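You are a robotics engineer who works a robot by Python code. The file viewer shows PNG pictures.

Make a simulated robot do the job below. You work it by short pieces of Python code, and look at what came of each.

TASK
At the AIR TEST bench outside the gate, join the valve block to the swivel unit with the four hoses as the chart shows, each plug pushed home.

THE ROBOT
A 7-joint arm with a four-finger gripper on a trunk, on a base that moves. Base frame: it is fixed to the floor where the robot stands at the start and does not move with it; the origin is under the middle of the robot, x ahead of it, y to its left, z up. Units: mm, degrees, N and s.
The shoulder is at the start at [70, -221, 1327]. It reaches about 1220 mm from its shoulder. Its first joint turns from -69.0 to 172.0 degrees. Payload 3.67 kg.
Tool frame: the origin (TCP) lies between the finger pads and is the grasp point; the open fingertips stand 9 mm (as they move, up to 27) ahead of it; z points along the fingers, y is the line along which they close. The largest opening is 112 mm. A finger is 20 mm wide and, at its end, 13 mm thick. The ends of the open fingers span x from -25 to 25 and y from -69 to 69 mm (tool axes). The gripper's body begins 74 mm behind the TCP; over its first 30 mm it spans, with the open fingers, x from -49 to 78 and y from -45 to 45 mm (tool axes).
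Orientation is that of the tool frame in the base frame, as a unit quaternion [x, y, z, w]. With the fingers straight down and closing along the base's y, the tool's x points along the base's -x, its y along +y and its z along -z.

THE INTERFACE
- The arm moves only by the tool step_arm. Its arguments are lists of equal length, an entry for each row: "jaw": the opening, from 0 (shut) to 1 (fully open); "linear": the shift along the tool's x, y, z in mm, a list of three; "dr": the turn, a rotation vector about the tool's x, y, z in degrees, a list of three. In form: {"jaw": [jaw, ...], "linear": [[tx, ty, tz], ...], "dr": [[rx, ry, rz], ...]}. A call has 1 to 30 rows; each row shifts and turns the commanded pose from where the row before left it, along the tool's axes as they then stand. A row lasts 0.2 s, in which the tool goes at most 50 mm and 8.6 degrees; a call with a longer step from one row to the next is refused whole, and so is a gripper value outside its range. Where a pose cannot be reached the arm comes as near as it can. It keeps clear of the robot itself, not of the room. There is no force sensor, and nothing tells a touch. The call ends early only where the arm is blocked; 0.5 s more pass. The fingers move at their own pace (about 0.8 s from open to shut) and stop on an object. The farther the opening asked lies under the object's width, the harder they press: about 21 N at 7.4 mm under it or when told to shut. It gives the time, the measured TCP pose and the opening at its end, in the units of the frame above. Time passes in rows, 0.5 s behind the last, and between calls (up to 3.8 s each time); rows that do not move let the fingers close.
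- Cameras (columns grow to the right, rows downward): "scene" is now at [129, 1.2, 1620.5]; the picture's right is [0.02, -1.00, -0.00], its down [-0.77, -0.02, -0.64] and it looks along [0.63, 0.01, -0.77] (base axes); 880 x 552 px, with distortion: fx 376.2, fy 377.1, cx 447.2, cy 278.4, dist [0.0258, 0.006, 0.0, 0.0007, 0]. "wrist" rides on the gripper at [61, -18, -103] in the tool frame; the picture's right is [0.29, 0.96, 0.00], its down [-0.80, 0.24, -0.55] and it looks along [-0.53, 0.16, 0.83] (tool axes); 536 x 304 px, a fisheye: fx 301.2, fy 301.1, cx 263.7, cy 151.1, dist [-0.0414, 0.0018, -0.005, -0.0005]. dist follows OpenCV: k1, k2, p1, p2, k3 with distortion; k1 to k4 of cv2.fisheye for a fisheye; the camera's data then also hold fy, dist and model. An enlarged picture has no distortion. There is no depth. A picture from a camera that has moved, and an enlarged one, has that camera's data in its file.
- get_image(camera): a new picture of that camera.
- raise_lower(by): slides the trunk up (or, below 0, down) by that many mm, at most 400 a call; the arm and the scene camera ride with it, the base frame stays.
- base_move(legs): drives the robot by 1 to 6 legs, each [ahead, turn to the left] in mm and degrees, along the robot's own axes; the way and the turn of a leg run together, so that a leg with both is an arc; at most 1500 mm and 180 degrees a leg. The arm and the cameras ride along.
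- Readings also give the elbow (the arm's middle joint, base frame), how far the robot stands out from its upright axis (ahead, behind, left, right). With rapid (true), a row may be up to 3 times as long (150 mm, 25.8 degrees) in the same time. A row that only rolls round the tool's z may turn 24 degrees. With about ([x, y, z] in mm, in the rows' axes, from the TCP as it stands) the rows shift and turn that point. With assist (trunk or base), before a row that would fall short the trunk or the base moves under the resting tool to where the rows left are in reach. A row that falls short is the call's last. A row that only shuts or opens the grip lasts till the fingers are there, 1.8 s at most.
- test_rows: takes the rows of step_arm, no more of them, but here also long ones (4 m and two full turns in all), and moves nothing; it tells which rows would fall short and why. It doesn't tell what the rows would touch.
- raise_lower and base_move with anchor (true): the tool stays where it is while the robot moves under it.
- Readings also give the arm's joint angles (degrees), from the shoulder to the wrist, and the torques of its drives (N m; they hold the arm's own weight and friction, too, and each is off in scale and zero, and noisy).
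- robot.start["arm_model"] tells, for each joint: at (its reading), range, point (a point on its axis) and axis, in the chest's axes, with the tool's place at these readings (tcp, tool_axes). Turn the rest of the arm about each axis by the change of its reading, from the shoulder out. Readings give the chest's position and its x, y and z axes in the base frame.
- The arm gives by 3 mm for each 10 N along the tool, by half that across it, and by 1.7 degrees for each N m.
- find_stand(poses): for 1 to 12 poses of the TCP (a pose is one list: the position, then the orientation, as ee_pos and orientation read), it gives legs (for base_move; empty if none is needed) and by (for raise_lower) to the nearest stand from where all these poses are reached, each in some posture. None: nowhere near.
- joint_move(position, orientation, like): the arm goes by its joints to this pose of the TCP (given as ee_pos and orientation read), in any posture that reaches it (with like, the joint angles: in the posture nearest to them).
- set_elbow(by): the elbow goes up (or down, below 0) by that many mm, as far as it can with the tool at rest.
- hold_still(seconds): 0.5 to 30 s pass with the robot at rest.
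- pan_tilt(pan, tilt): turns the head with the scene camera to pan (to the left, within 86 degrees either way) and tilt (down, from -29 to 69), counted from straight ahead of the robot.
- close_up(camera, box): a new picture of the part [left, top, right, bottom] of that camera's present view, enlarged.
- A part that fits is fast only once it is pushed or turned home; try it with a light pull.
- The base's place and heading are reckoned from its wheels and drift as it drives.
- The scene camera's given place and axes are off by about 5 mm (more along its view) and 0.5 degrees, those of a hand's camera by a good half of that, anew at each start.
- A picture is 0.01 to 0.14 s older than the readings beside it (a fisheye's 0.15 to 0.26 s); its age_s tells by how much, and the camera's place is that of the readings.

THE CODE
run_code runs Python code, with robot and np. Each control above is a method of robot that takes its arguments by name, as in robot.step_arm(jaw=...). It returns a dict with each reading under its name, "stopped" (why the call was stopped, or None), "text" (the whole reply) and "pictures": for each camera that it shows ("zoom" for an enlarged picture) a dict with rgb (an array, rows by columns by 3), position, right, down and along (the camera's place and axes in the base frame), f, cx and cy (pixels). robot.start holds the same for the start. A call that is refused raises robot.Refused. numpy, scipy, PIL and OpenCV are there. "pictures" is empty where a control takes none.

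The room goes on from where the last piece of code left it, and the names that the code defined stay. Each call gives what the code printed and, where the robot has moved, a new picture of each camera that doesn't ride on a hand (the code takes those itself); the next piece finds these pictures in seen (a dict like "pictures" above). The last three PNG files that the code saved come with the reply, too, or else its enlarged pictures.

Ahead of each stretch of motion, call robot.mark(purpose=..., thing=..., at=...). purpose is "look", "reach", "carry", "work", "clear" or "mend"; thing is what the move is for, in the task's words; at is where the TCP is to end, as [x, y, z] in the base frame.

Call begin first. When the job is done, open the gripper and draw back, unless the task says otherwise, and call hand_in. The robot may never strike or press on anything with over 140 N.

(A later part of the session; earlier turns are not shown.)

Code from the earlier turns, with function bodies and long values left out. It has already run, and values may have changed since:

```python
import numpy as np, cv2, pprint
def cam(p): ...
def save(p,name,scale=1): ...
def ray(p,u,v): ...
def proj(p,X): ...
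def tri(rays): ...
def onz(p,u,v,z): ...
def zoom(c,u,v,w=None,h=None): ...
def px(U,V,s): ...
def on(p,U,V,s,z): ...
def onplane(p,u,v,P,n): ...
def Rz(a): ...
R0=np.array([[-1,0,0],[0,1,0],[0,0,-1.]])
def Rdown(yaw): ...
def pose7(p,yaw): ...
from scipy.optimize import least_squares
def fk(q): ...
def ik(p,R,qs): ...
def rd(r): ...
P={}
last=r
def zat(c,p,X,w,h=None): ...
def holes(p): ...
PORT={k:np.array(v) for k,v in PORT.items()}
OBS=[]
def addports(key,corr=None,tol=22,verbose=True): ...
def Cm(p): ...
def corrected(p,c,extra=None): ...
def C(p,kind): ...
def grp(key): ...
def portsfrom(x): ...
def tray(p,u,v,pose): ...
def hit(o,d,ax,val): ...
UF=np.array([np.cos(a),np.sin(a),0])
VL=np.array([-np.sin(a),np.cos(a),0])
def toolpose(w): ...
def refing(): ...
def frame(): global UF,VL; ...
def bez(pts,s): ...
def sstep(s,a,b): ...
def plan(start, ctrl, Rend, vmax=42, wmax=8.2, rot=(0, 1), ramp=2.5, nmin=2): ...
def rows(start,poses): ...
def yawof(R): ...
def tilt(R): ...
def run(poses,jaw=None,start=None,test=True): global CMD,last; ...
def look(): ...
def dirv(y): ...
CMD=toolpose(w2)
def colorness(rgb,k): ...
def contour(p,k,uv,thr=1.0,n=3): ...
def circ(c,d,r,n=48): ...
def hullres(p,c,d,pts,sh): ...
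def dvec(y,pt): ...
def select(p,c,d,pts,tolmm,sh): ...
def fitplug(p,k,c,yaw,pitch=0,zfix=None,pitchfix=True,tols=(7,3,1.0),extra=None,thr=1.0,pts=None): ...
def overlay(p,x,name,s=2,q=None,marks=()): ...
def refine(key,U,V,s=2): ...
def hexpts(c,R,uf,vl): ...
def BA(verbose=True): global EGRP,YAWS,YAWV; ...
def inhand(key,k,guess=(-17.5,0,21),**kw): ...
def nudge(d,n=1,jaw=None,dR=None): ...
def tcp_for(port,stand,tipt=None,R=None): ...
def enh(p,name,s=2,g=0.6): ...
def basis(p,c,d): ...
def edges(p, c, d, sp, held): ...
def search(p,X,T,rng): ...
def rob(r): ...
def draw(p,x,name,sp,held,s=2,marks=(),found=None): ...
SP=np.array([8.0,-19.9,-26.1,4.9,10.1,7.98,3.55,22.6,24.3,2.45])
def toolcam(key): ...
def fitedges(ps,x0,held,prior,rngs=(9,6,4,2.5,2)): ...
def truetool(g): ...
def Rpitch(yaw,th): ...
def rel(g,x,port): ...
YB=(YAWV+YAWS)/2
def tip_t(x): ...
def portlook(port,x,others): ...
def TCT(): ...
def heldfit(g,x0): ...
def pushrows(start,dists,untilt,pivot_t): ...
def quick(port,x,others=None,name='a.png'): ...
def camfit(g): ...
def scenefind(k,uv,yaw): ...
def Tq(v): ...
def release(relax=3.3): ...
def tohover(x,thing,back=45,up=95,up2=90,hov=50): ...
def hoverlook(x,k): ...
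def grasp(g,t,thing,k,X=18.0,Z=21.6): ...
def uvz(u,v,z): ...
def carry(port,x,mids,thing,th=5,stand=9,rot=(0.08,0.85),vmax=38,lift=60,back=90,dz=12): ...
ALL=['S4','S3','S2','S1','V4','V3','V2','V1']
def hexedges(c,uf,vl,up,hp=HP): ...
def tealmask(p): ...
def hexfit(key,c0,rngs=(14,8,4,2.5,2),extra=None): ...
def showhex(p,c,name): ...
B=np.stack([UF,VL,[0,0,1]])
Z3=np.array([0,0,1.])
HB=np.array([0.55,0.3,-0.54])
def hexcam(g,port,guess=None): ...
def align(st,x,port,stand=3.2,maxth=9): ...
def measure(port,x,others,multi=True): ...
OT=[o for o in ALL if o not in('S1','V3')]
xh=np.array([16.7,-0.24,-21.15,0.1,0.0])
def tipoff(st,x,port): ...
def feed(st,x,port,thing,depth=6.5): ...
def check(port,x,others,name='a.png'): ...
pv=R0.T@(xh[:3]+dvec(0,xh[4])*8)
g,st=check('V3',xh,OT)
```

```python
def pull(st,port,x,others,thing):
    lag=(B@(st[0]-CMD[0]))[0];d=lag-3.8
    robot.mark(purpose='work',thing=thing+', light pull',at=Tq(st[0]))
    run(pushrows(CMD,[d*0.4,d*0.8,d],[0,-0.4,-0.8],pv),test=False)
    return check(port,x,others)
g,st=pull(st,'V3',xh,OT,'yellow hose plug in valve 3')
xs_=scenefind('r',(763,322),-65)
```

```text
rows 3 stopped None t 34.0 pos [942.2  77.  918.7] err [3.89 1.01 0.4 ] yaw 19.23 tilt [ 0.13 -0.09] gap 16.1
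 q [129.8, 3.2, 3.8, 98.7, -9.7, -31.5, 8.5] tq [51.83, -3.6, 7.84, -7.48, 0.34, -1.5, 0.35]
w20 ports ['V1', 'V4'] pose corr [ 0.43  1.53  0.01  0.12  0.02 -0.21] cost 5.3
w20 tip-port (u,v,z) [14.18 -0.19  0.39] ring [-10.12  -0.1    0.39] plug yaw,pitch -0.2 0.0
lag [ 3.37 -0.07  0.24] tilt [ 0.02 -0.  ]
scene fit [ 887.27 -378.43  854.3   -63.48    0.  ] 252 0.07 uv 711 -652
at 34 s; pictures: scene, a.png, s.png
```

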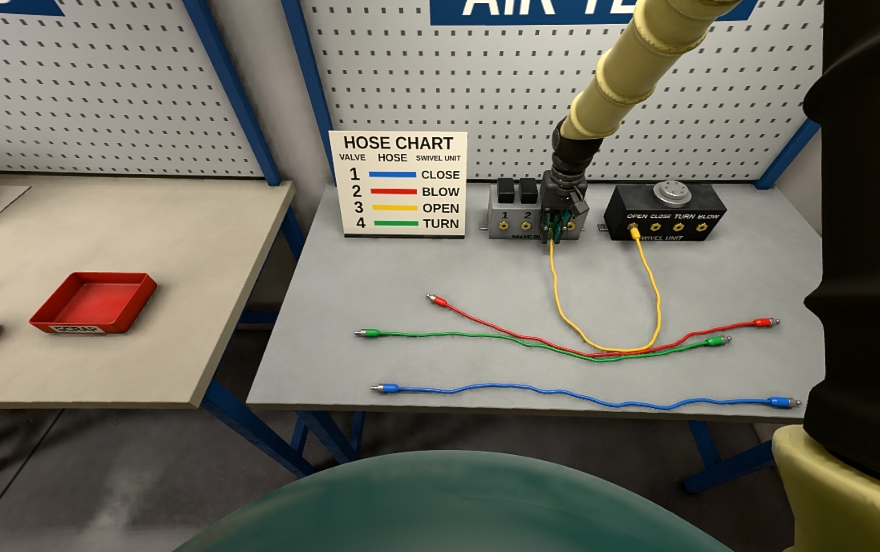

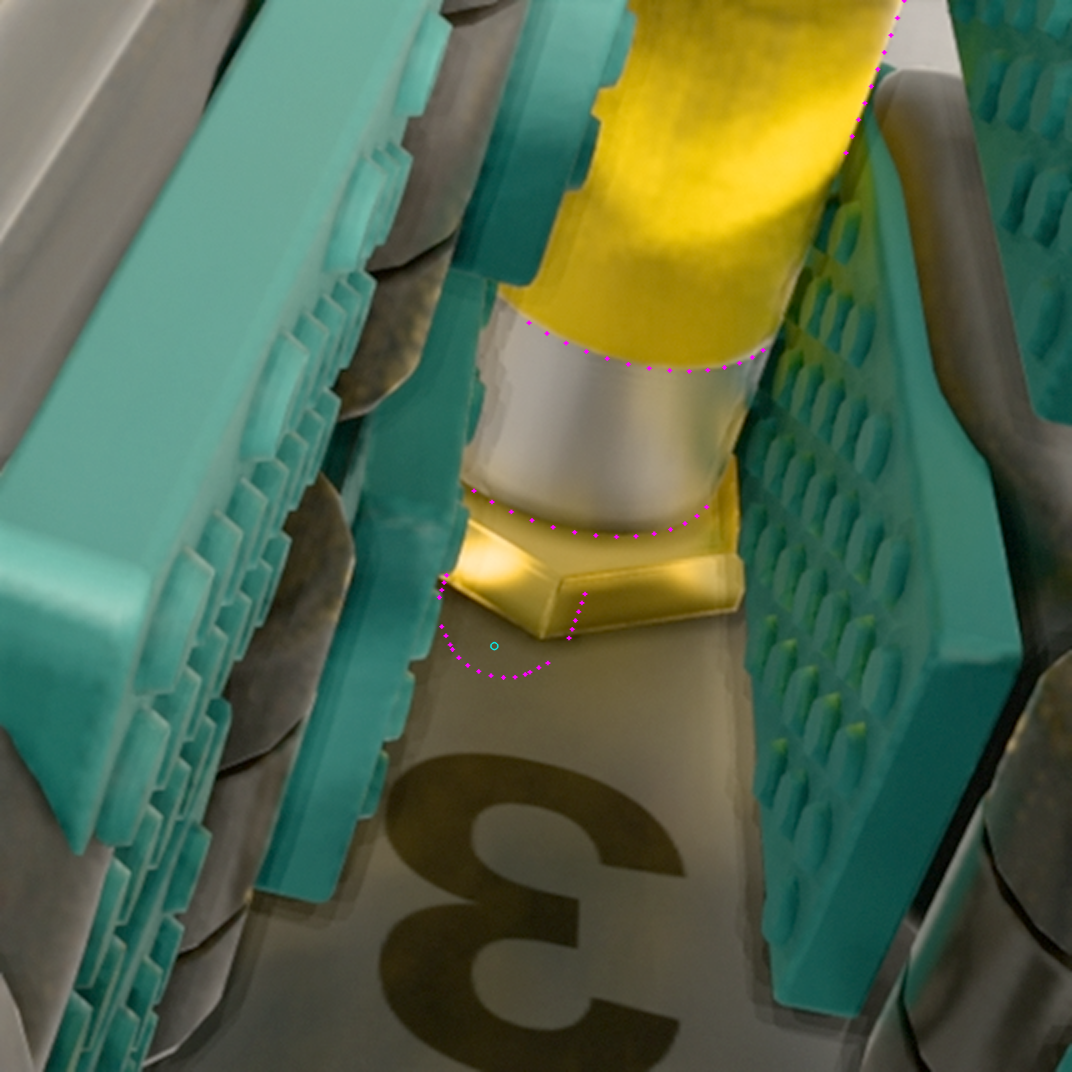

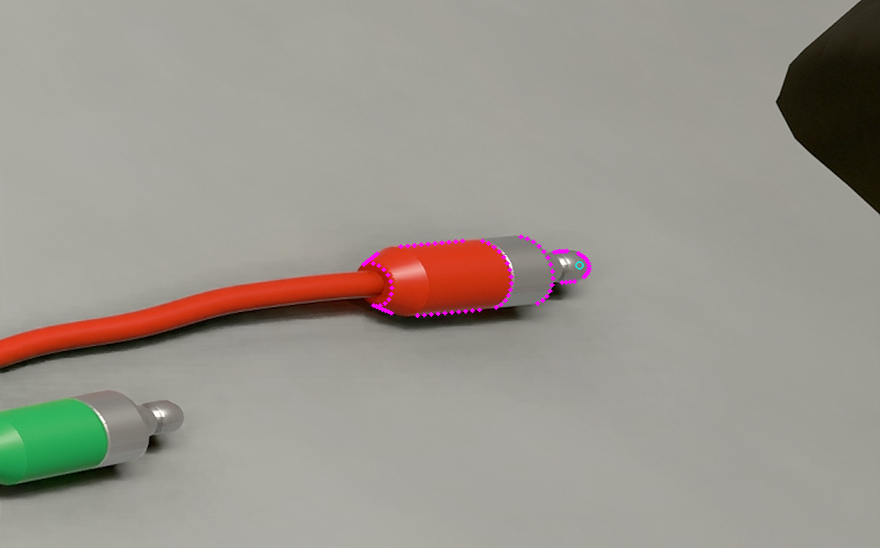

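```python
release()
ps,ok=tohover(xs_,'red hose, right plug')
print([(round(p[0]@UF),round(p[0]@VL),round(p[0][2])) for p in ps])
if ok:
    run(ps,test=False);g,t=hoverlook(xs_,'r')
```

```text
rows 2 stopped None t 34.7 pos [940.7  78.7 918.5] err [-0.72  1.61  0.2 ] yaw 19.23 tilt [ 0.13 -0.09] gap 34.7
 q [129.7, 3.2, 3.8, 98.5, -9.7, -31.7, 8.4] tq [52.01, -1.63, 4.5, -14.46, -0.4, -0.66, 0.32]
16 every row is in reach
[(912, -240, 927), (903, -244, 951), (879, -267, 975), (855, -301, 987), (835, -335, 993), (819, -366, 996), (805, -394, 997), (792, -422, 996), (780, -450, 995), (768, -479, 993), (755, -509, 989), (742, -543, 983), (727, -582, 972), (715, -617, 954), (709, -633, 935), (709, -634, 926)]
rows 16 stopped None t 39.0 pos [ 880.7 -361.7  927.4] err [1.47 0.63 1.1 ] yaw -63.24 tilt [ 0.04 -0.16] gap 34.7
 q [139.7, 22.6, -30.5, 109.7, 9.8, -25.5, 36.7] tq [38.55, -25.23, 2.55, -11.02, -0.28, -0.63, 0.52]
w21 tool by cam [ 880.44 -360.48  926.81] -63.17 [ 0.12 -0.03]
hull [ 16.95  -1.24 -76.13  -0.32   0.  ] edges [ 15.56  -1.76 -72.84  -0.23   0.12] 91 94
z of TCP: cmd 926.3 ee 927.4 cam 926.8 by size 927.1
at 39 s; pictures: scene, a.png
```

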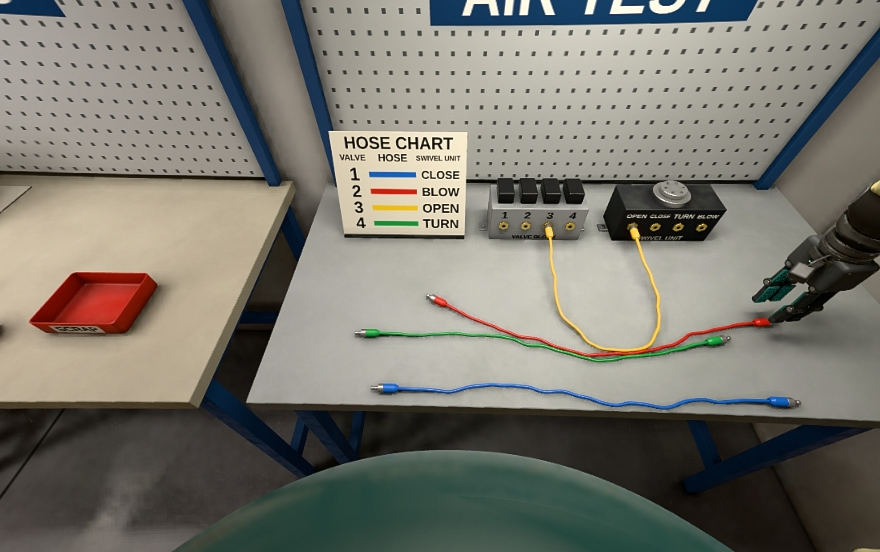

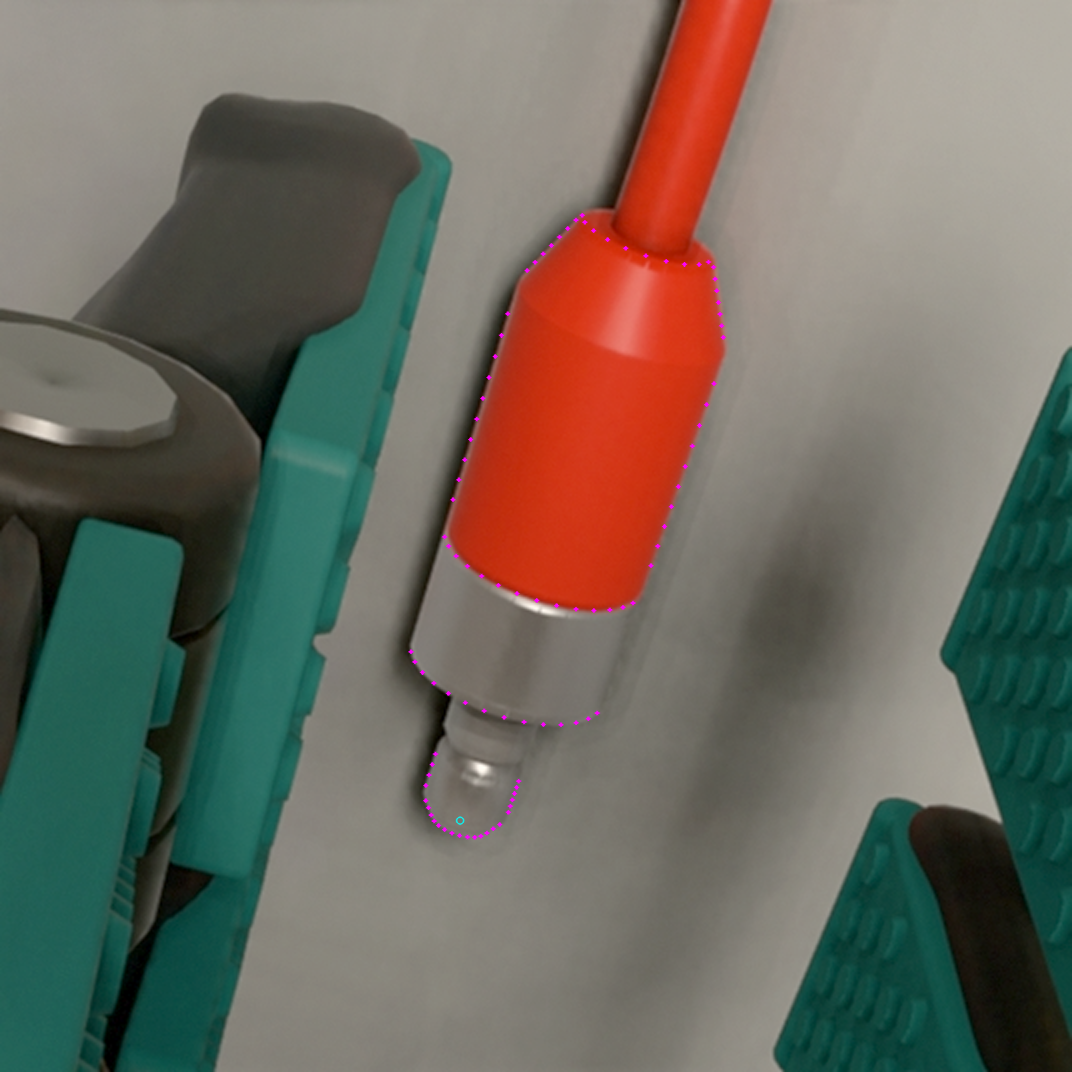

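```python
g,xh=grasp(g,t,'red hose, right plug','r',X=17.3)
```

```text
ring [ 885.87 -375.82  854.31] move [ -2.45   0.74 -51.08]
rows 6 stopped None t 41.2 pos [ 877.8 -360.7  877.7] err [-0.32 -0.35  1.79] yaw -63.6 tilt [ 0.1  -0.06] gap 15.9
 q [135.2, 25.2, -28.2, 108.8, 10.4, -21.4, 36.4] tq [40.77, -22.64, 2.79, -10.37, -0.48, -0.57, 0.3]
w22 tool by cam [ 881.14 -360.62  877.27] -63.62 [-0.1  -0.01]
w22 held [ 17.27  -0.23 -20.94   0.09  -0.31] 92 101
at 41 s; pictures: scene, a.png
```

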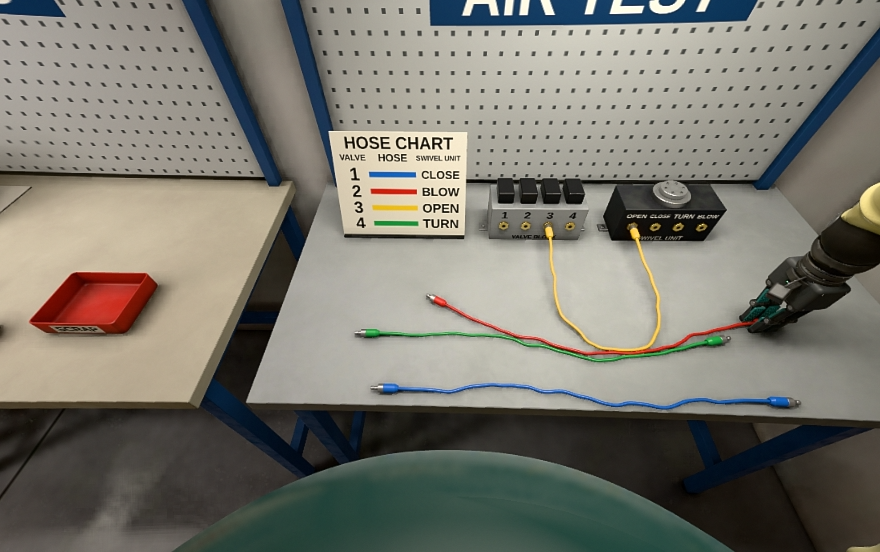

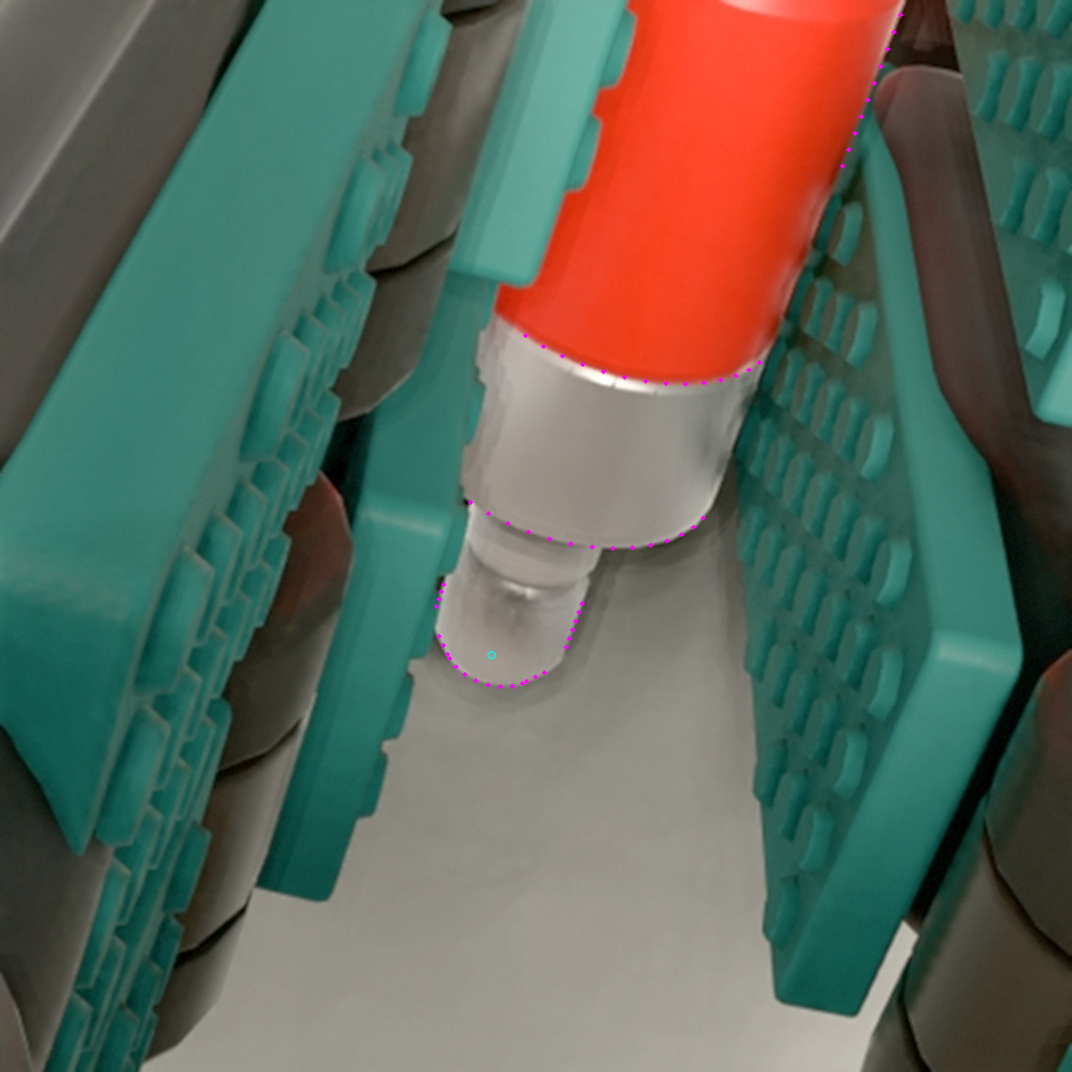

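```python
OT=['S3','S2','V4','V2','V1']
if carry('S4',xh,[],'red hose, right plug to BLOW',th=0,stand=8,back=90,dz=6,lift=55,rot=(0.06,0.88)):
    g,xh,st=measure('S4',xh,OT);save(P[g],'w.png',1.5)
```

```text
[(710, -632, 883, -83), (715, -630, 897, -81), (726, -626, 908, -74), (740, -621, 915, -67), (753, -617, 918, -59), (766, -613, 920, -52), (778, -610, 921, -44), (790, -607, 922, -36), (802, -604, 922, -29), (816, -601, 922, -21), (830, -599, 922, -14), (847, -597, 921, -6), (867, -595, 920, 0), (885, -594, 918, 0), (891, -594, 918, 0)]
every row is in reach
rows 15 stopped None t 44.7 pos [1035.3 -263.2  918.9] err [-2.25  0.83  0.96] yaw 19.45 tilt [-0.19 -0.26] gap 15.9
 q [130.9, 29.8, -8.4, 88.6, -19.5, -38.5, -13.1] tq [48.19, -21.4, 6.32, -14.05, -0.23, -0.48, 0.5]
held [ 18.29   0.06 -22.39  -0.48   0.18] 94 103
w23 ports ['V4'] pose corr [ 1.18 -0.04 -0.12 -0.01 -0.01 -0.04] cost 1.0
 ports corr [ 1.1  -0.43 -0.12]
w23 tip-port (u,v,z) [-8.91 -1.34 -1.5 ] ring [-33.2  -1.1  -1.6] plug yaw,pitch -0.6 0.3
w23 hex corr [ 1.39 -0.61  0.44] 62 67
w23 tip-port (u,v,z) [-8.65 -1.42 -0.95] ring [-32.95  -1.2   -1.05] plug yaw,pitch -0.5 0.2
lag [-1.69 -1.56  0.37] tilt [-0.24 -0.07]
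at 45 s; pictures: scene, a.png, w.png
```

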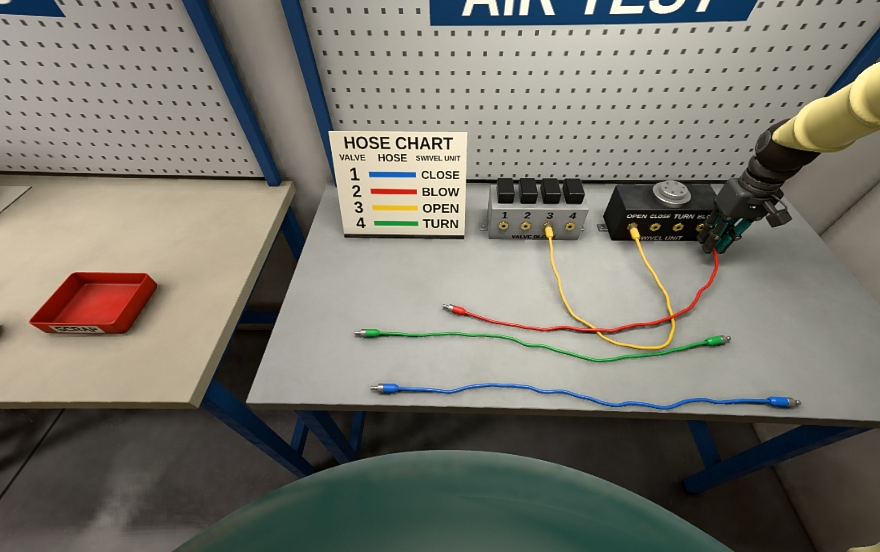

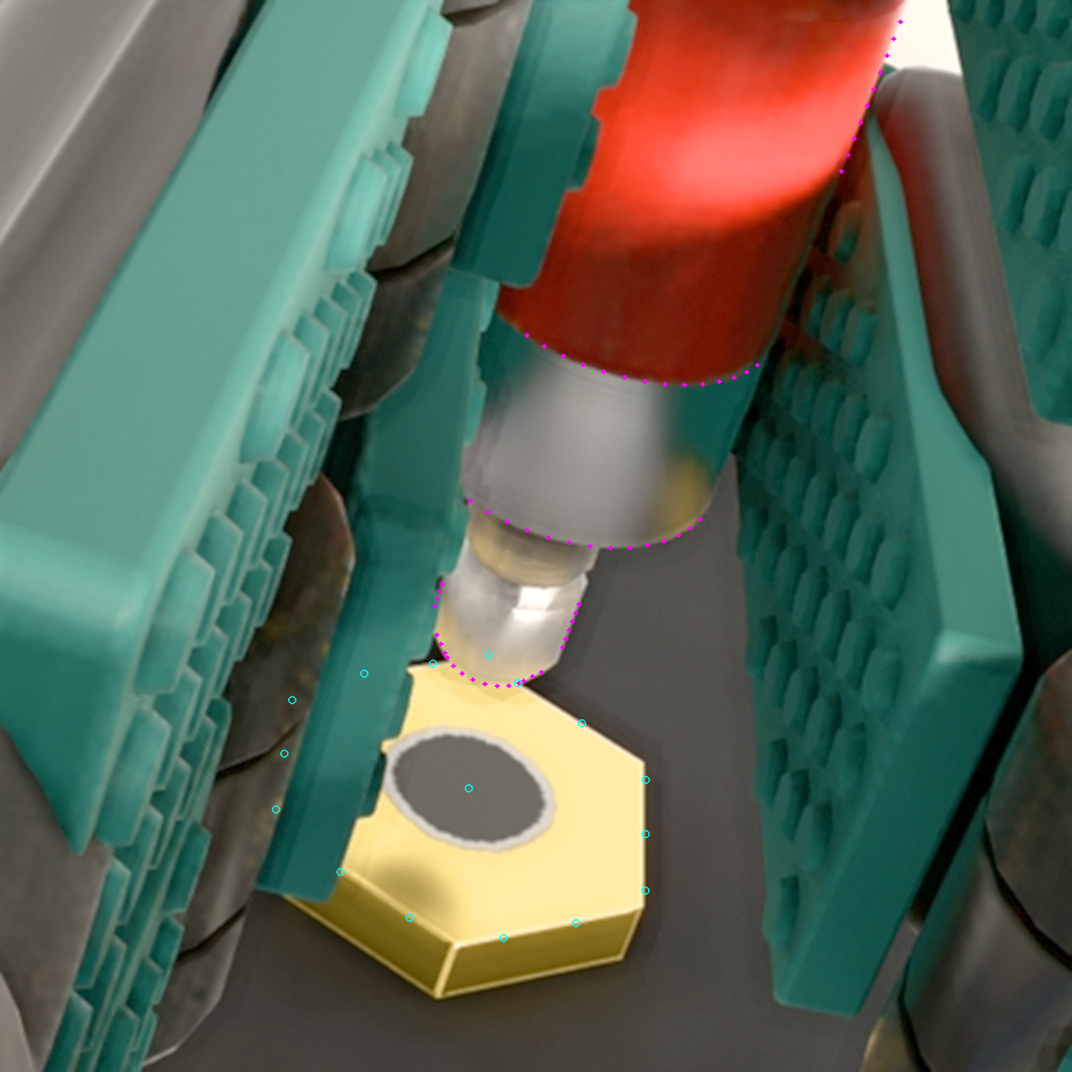

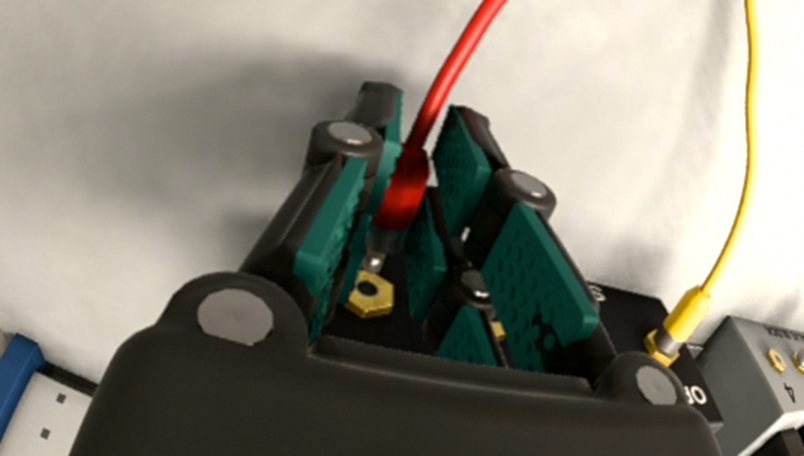

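```python
def alongray(g,x,z=-21.2):
    o=toolcam(g+'Q')['position'];y=x.copy();y[:3]=o+(x[:3]-o)*(z-o[2])/(x[2]-o[2]);return y
xh=alongray(g,xh);xh[3]=-0.1;xh[4]=0;print(xh);st=rel(g,xh,'S4')
def feed(st,x,port,thing,depth=6.5):
    o=tipoff(st,x,port);robot.mark(purpose='work',thing=thing,at=Tq(st[0]+UF*(14-o[0])))
    c0=st[0]-VL*o[1]-Z3*o[2];d0=-o[0]
    ps=[(c0+UF*d,st[1]) for d in [max(0,(d0-3)*0.6),max(d0-2.0,1.0),d0+0.5,d0+depth/2,d0+depth]]
    run(ps,start=st,test=False)
feed(st,xh,'S4','red hose plug into BLOW')
g,st=check('S4',xh,OT)
```

```text
[ 17.56  -0.13 -21.2   -0.1    0.  ]
w23 tip-port (u,v,z) [-9.38 -1.46  0.17] ring [-33.68  -1.41   0.14] plug yaw,pitch -0.1 0.1
rows 5 stopped None t 45.9 pos [1048.9 -257.2  919. ] err [-2.06  2.2   0.85] yaw 19.11 tilt [-0.09 -0.13] gap 15.9
 q [129.6, 29.4, -7.4, 86.4, -18.9, -39.7, -13.0] tq [47.26, -22.53, 8.08, -17.3, 0.2, 0.3, 0.33]
w24 ports ['V4'] pose corr [-0.55 -0.36 -1.18 -0.04  0.01  0.02] cost 1.3
w24 tip-port (u,v,z) [ 4.14  1.46 -0.31] ring [-20.16   1.59  -0.38] plug yaw,pitch -0.3 0.2
lag [-2.4   1.62 -0.38] tilt [-0.13 -0.17]
at 46 s; pictures: scene, a.png
```

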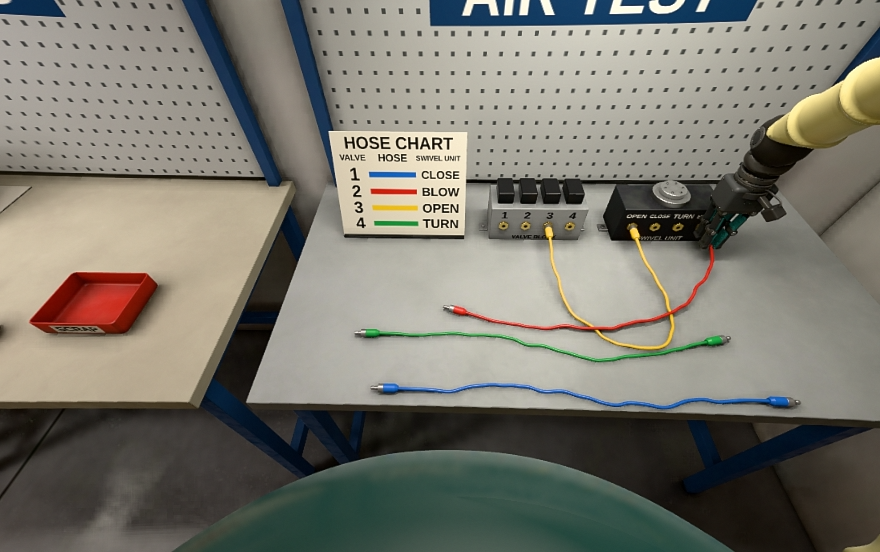

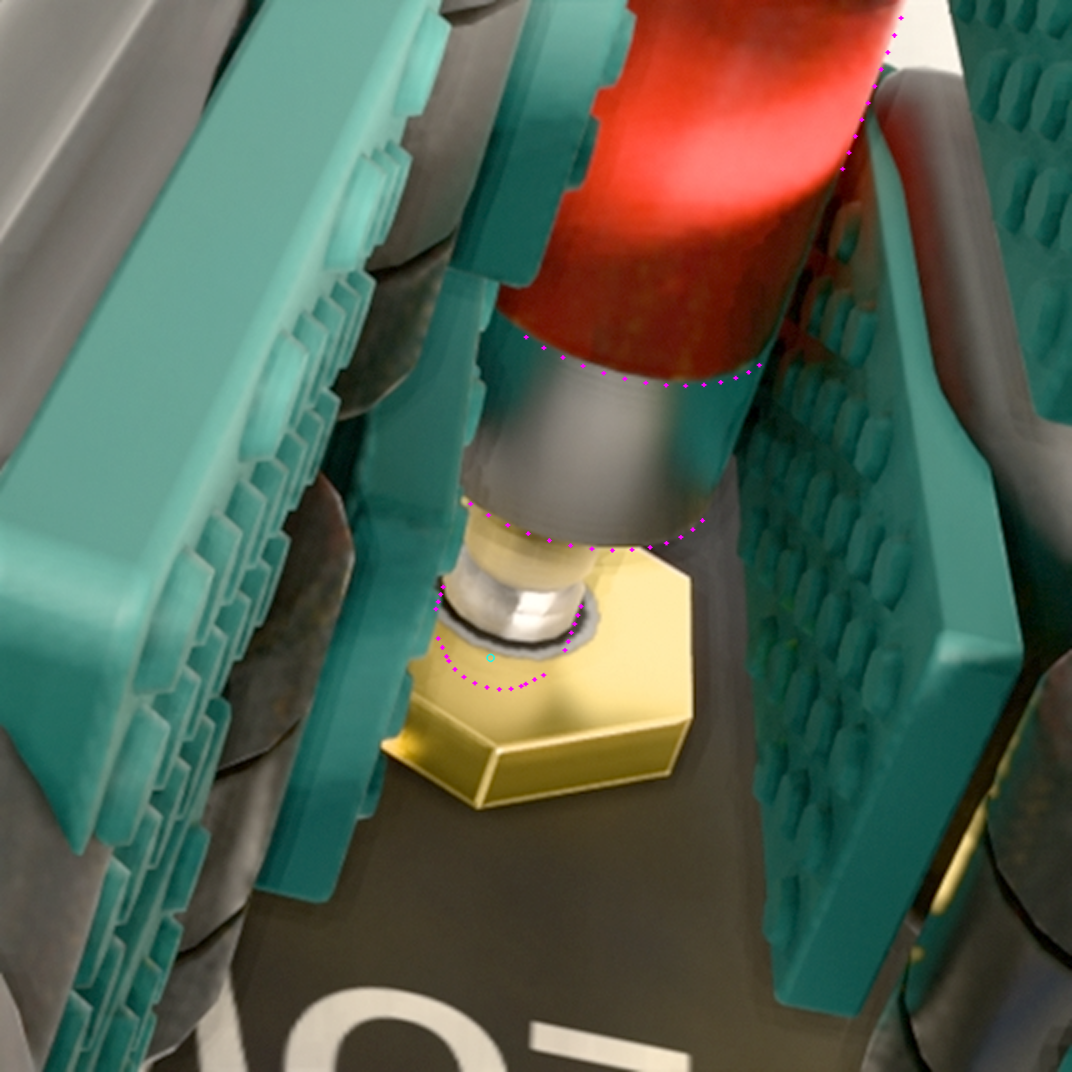

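```python
def hexfit(key,c0,rngs=(14,8,4,2.5,2),idx=None):
    p=C(P[key],'w');tm=tealmask(p);c=np.array(c0,float);Z=np.array([0,0,1.])
    for rng in rngs:
        X,T=hexedges(c,UF,VL,Z);q,n,ok=search(p,X,T,rng);uv=np.clip(proj(p,X).round().astype(int),0,535);ok&=~tm[uv[:,1],uv[:,0]]
        if rng>5: ok[56:]=False
        if idx is not None: ok&=np.isin(np.arange(len(ok)),idx)
        def f(c,det=False):
            r=((proj(p,hexedges(c,UF,VL,Z)[0])-q)*n).sum(1)[ok]/max(0.5,rng*0.2)
            return r if det else np.r_[rob(r),(c-c0)/(3 if idx is None else 0.7)]
        c=least_squares(f,c,x_scale=.1).x
    r=f(c,True);return c,int((np.abs(r)<1.5).sum()),len(r),p
TOPIDX=list(range(0,21))+list(range(42,56))
def seatcheck(g,x,port,depth):
    # start from: plug axis on the port at this depth; fit the nut's upper edges
    tp=toolpose(P[g]);c0=tp[0]+tp[1]@R0.T@(x[:3]+dvec(x[3],x[4])*(SP[8]-depth))
    c,ni,nt,p=hexfit(g+'Q',c0,rngs=(12,6,3,2),idx=TOPIDX);print('nut fit',ni,nt,'shift from guess',B@(c-c0),'depth',round(depth-(B@(c-c0))[0],2),'tcp-cmd',B@(tp[0]+PORT[port]-c-CMD[0]));return c,p
c,p=seatcheck(g,xh,'S4',4.0)
pv=R0.T@(xh[:3]+dvec(0,xh[4])*8)
run(pushrows(CMD,[3.5,8,12,16,18.5],[0,0,0.3,0.6,0.8],pv),test=False)
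g,st=check('S4',xh,OT);c,p=seatcheck(g,xh,'S4',14)
```

```text
nut fit 26 27 shift from guess [ 0.4  -0.01 -0.55] depth 3.6 tcp-cmd [-2.94  0.15  0.47]
rows 5 stopped None t 47.3 pos [1059.4 -255.1  918.5] err [-8.73 -1.75  0.71] yaw 19.23 tilt [0.02 0.58] gap 15.9
 q [128.1, 29.0, -6.6, 83.9, -18.5, -41.6, -13.1] tq [56.7, -26.79, 11.28, -30.91, 0.58, 4.09, 0.32]
w25 ports ['S2'] pose corr [-0.51 -0.   -0.15 -0.    0.01  0.01] cost 0.2
w25 tip-port (u,v,z) [15.09  0.53 -1.05] ring [-9.21  0.58 -0.83] plug yaw,pitch -0.1 -0.5
lag [-9.4   0.6  -0.26] tilt [0.01 0.52]
nut fit 20 20 shift from guess [-1.05 -0.07  0.82] depth 15.05 tcp-cmd [-9.44  0.12 -0.16]
at 47 s; pictures: scene, a.png
```

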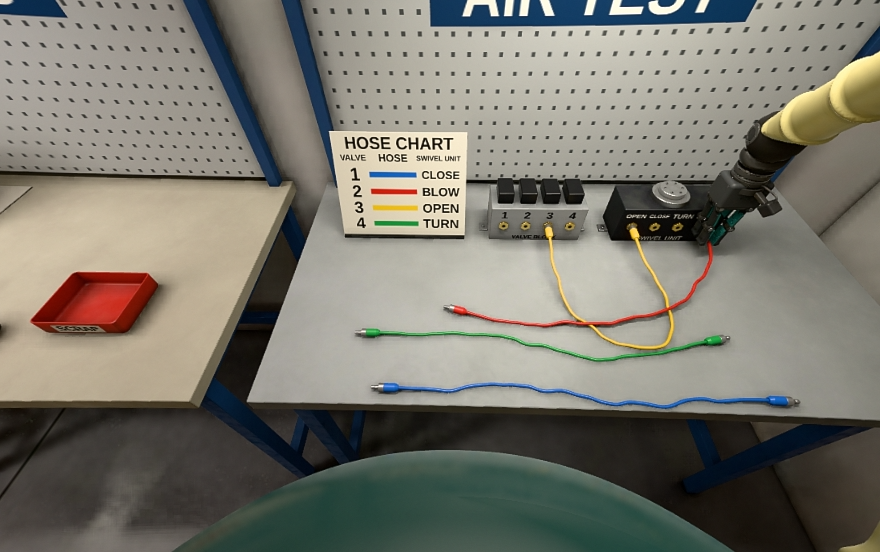

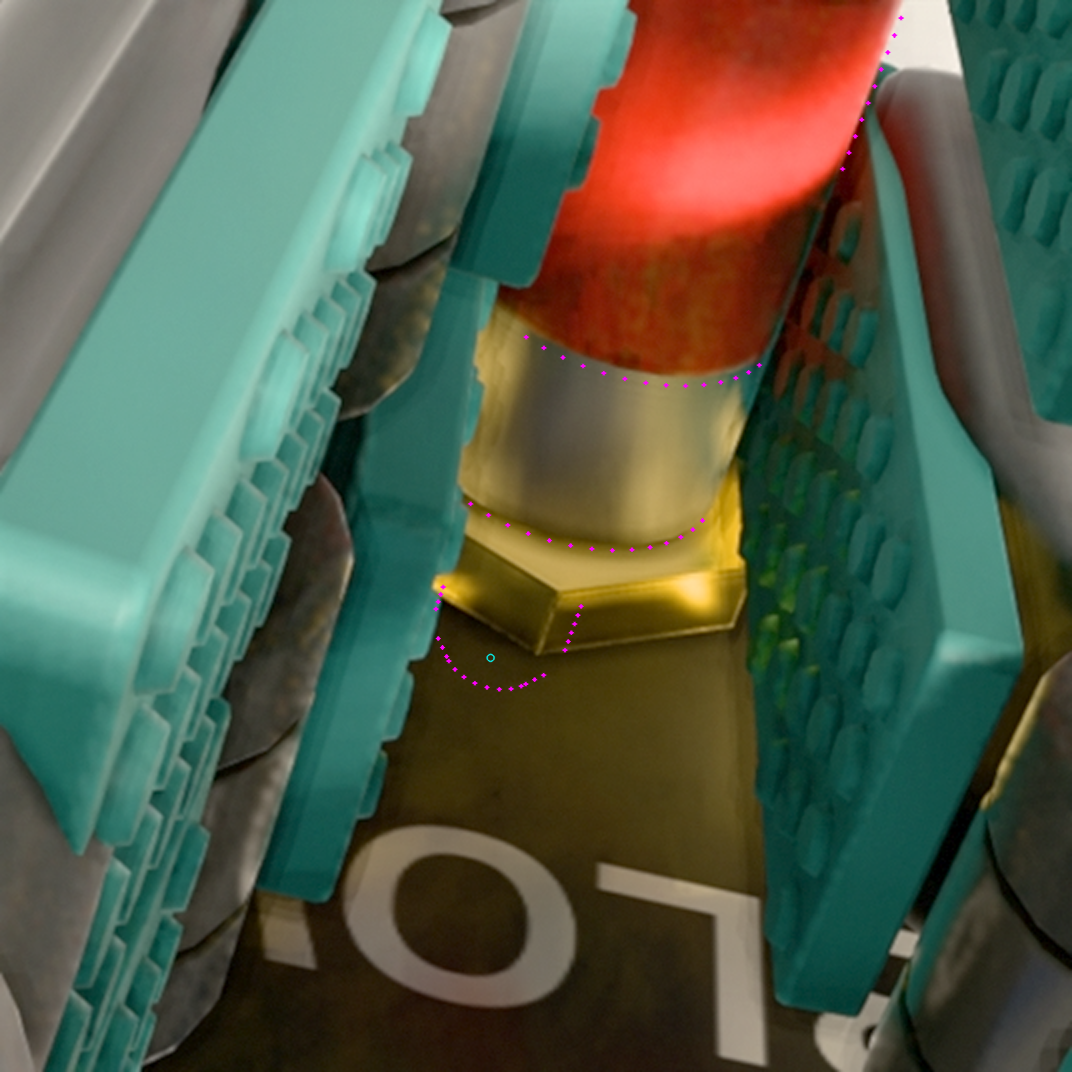

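```python
g,st=pull(st,'S4',xh,OT,'red hose plug in BLOW')
def bodyfit(g,x0):
    ps=[toolcam(g+'Q'),toolcam(g+'T')];x=np.array(x0,float)
    for rng in (9,6,4,2.5):
        F=[]
        for p in ps:
            X,T,nm=edges(p,x[:3],dvec(x[3],x[4]),SP,True);q,n,ok=search(p,X,T,rng);F.append((q,n,ok&np.isin(nm,['ring','tail','cylL','coneL'])))
        f=lambda x:np.r_[np.concatenate([rob(((proj(p,edges(p,x[:3],dvec(x[3],x[4]),SP,True)[0])-q)*n).sum(1)[ok]/max(.6,rng*.2)) for p,(q,n,ok) in zip(ps,F)]),(x[1]+0.2)/0.1,x[3]/0.3,(x[2]-x0[2])/0.5]
        x=least_squares(f,x,x_scale=[.1,.1,.1,.3,.3]).x
    return x
def seated(g,x,port):
    y=bodyfit(g,x);print(g,'body',y);c,p=seatcheck(g,y,port,14);return y
for gg,xx,pp in [('w13',[17.93,-0.1,-21.65,0.05,10.38],'S1'),('w20',[16.7,-0.24,-21.15,0.1,0.0],'V3'),('w25',xh,'S4'),(g,xh,'S4')]: seated(gg,xx,pp)
xs_=scenefind('r',(455,310),98)
```

```text
rows 3 stopped None t 48.1 pos [1059.2 -255.2  918.2] err [3.24 2.44 0.05] yaw 19.58 tilt [ 0.15 -0.21] gap 15.6
 q [128.8, 29.0, -7.1, 85.0, -18.7, -40.3, -13.1] tq [45.84, -19.15, 4.52, -11.64, -0.52, -1.46, 0.38]
w26 ports ['S2'] pose corr [ 0.71 -0.15  0.02 -0.   -0.01 -0.01] cost 0.4
w26 tip-port (u,v,z) [16.12  0.17 -0.8 ] ring [-8.18  0.16 -0.85] plug yaw,pitch 0.0 0.1
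lag [ 4.3   0.22 -0.84] tilt [ 0.22 -0.13]
w13 body [ 17.62  -0.14 -21.62  -0.3   10.56]
nut fit 19 22 shift from guess [-0.68 -0.2   0.81] depth 14.68 tcp-cmd [  5.49 157.29   0.77]
w20 body [ 16.79  -0.07 -21.59   0.28   0.61]
nut fit 16 19 shift from guess [-0.38 -0.24 -0.28] depth 14.38 tcp-cmd [  3.44 353.82   0.62]
w25 body [ 17.22  -0.1  -21.62   0.14   0.2 ]
nut fit 16 20 shift from guess [-0.65 -0.13  1.1 ] depth 14.65 tcp-cmd [ 3.4   0.11 -0.43]
w26 body [ 17.42  -0.12 -20.72   0.39   1.23]
nut fit 17 21 shift from guess [-0.52 -1.09  0.18] depth 14.52 tcp-cmd [ 2.84  1.04 -0.9 ]
scene fit [693.19 221.64 854.3   93.46  -0.  ] 288 0.08 uv 727 -21
at 48 s; pictures: scene, a.png, s.png
```

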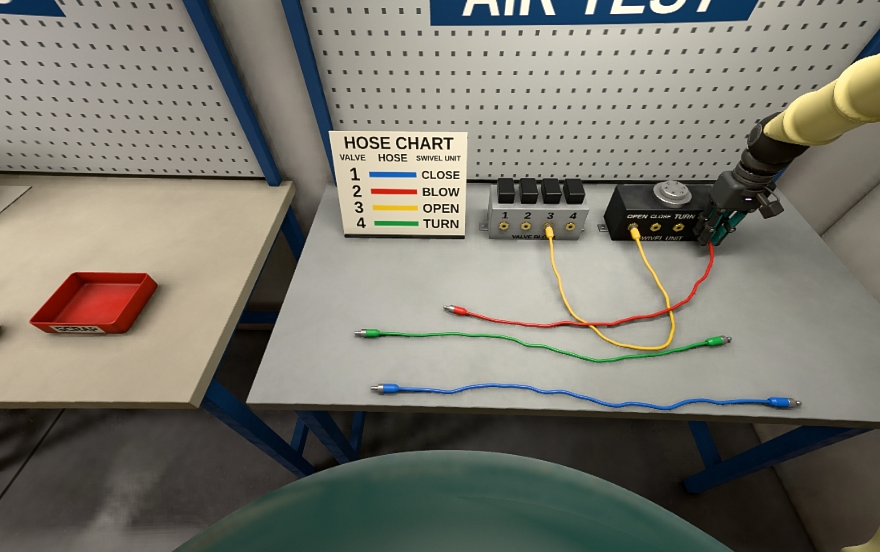

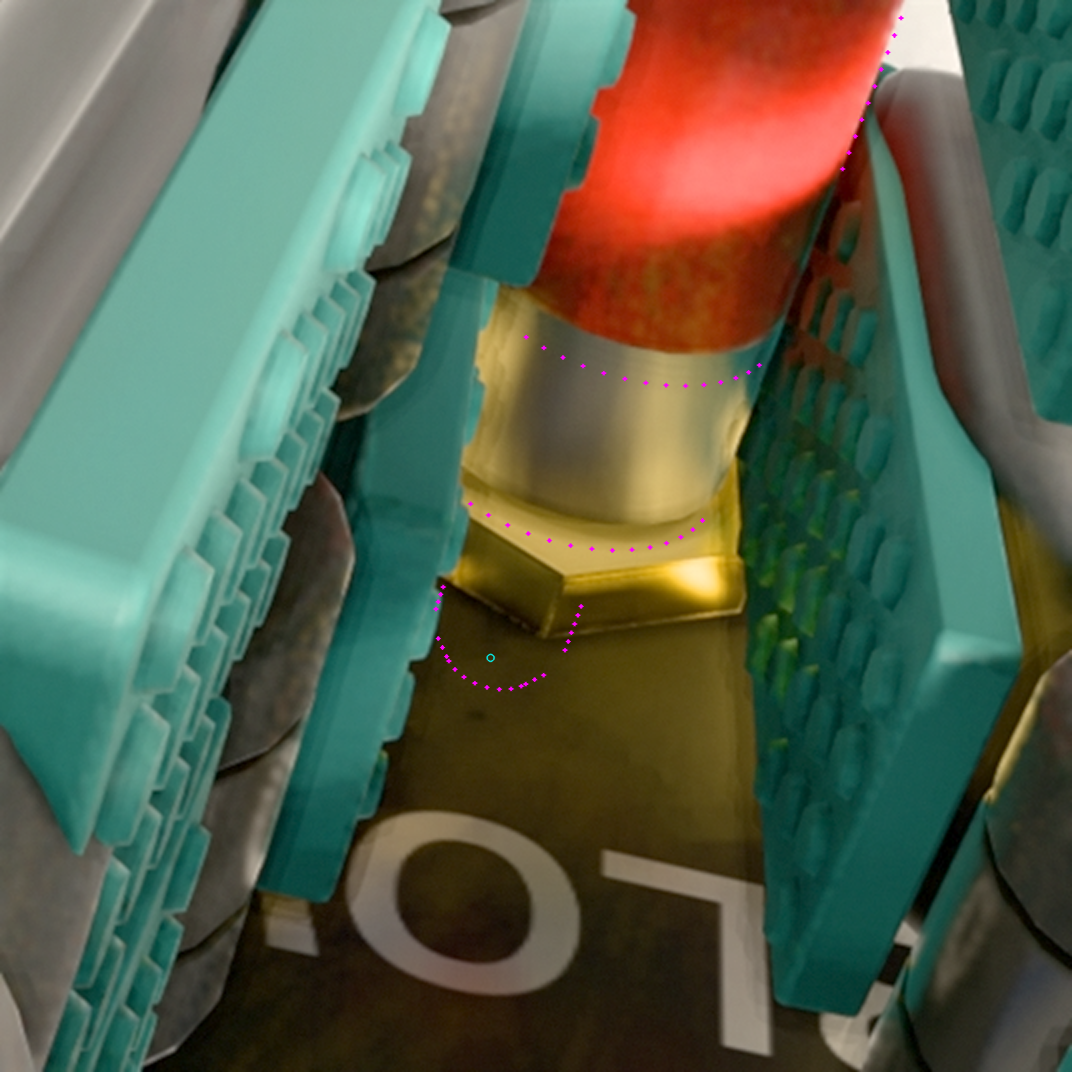

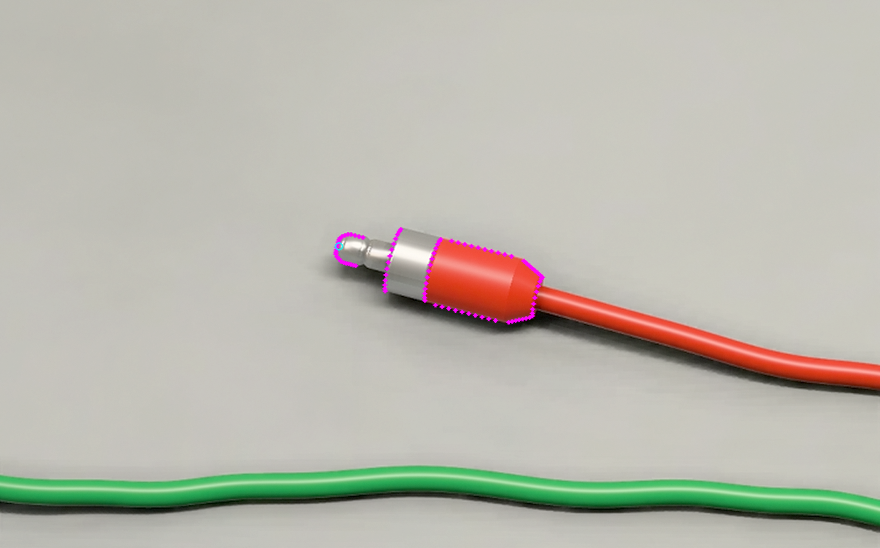

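```python
cw=C(P[g],'w');za=zat('wrist',cw,PORT['S1']-UF*10,50,50);enh(za,'b.png',2,0.8)
release()
ps,ok=tohover(xs_,'red hose, left plug')
print([(round(p[0]@UF),round(p[0]@VL),round(p[0][2])) for p in ps])
if ok:
    run(ps,test=False);g,t=hoverlook(xs_,'r')
```

```text
rows 2 stopped None t 48.9 pos [1059.9 -254.6  916.6] err [ 0.83  1.94 -1.55] yaw 19.58 tilt [ 0.15 -0.21] gap 34.9
 q [128.6, 29.0, -6.9, 84.7, -18.7, -40.3, -13.2] tq [48.45, -19.75, 5.55, -16.07, -0.57, -0.74, 0.44]
17 every row is in reach
[(912, -594, 927), (903, -588, 951), (882, -560, 974), (863, -521, 985), (846, -480, 991), (831, -439, 995), (817, -396, 996), (804, -354, 997), (791, -311, 996), (779, -268, 993), (768, -226, 990), (757, -183, 985), (746, -140, 978), (736, -98, 968), (727, -59, 953), (723, -41, 935), (722, -39, 926)]
rows 17 stopped None t 53.3 pos [694.8 204.3 925.8] err [ 0.53  0.63 -0.5 ] yaw 93.4 tilt [-0.33  0.15] gap 34.9
 q [137.2, -5.1, 22.8, 120.6, -34.0, -21.4, -21.5] tq [41.8, 8.84, 5.43, -8.31, -0.61, -0.42, 0.52]
w27 tool by cam [695.84 202.05 923.48] 93.43 [-0.32  0.15]
hull [ 18.58  -0.77 -71.62  -0.29   0.  ] edges [ 17.67  -1.23 -69.8   -1.    -0.33] 71 90
z of TCP: cmd 926.3 ee 925.8 cam 923.5 by size 924.1
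at 53 s; pictures: scene, b.png, a.png
```

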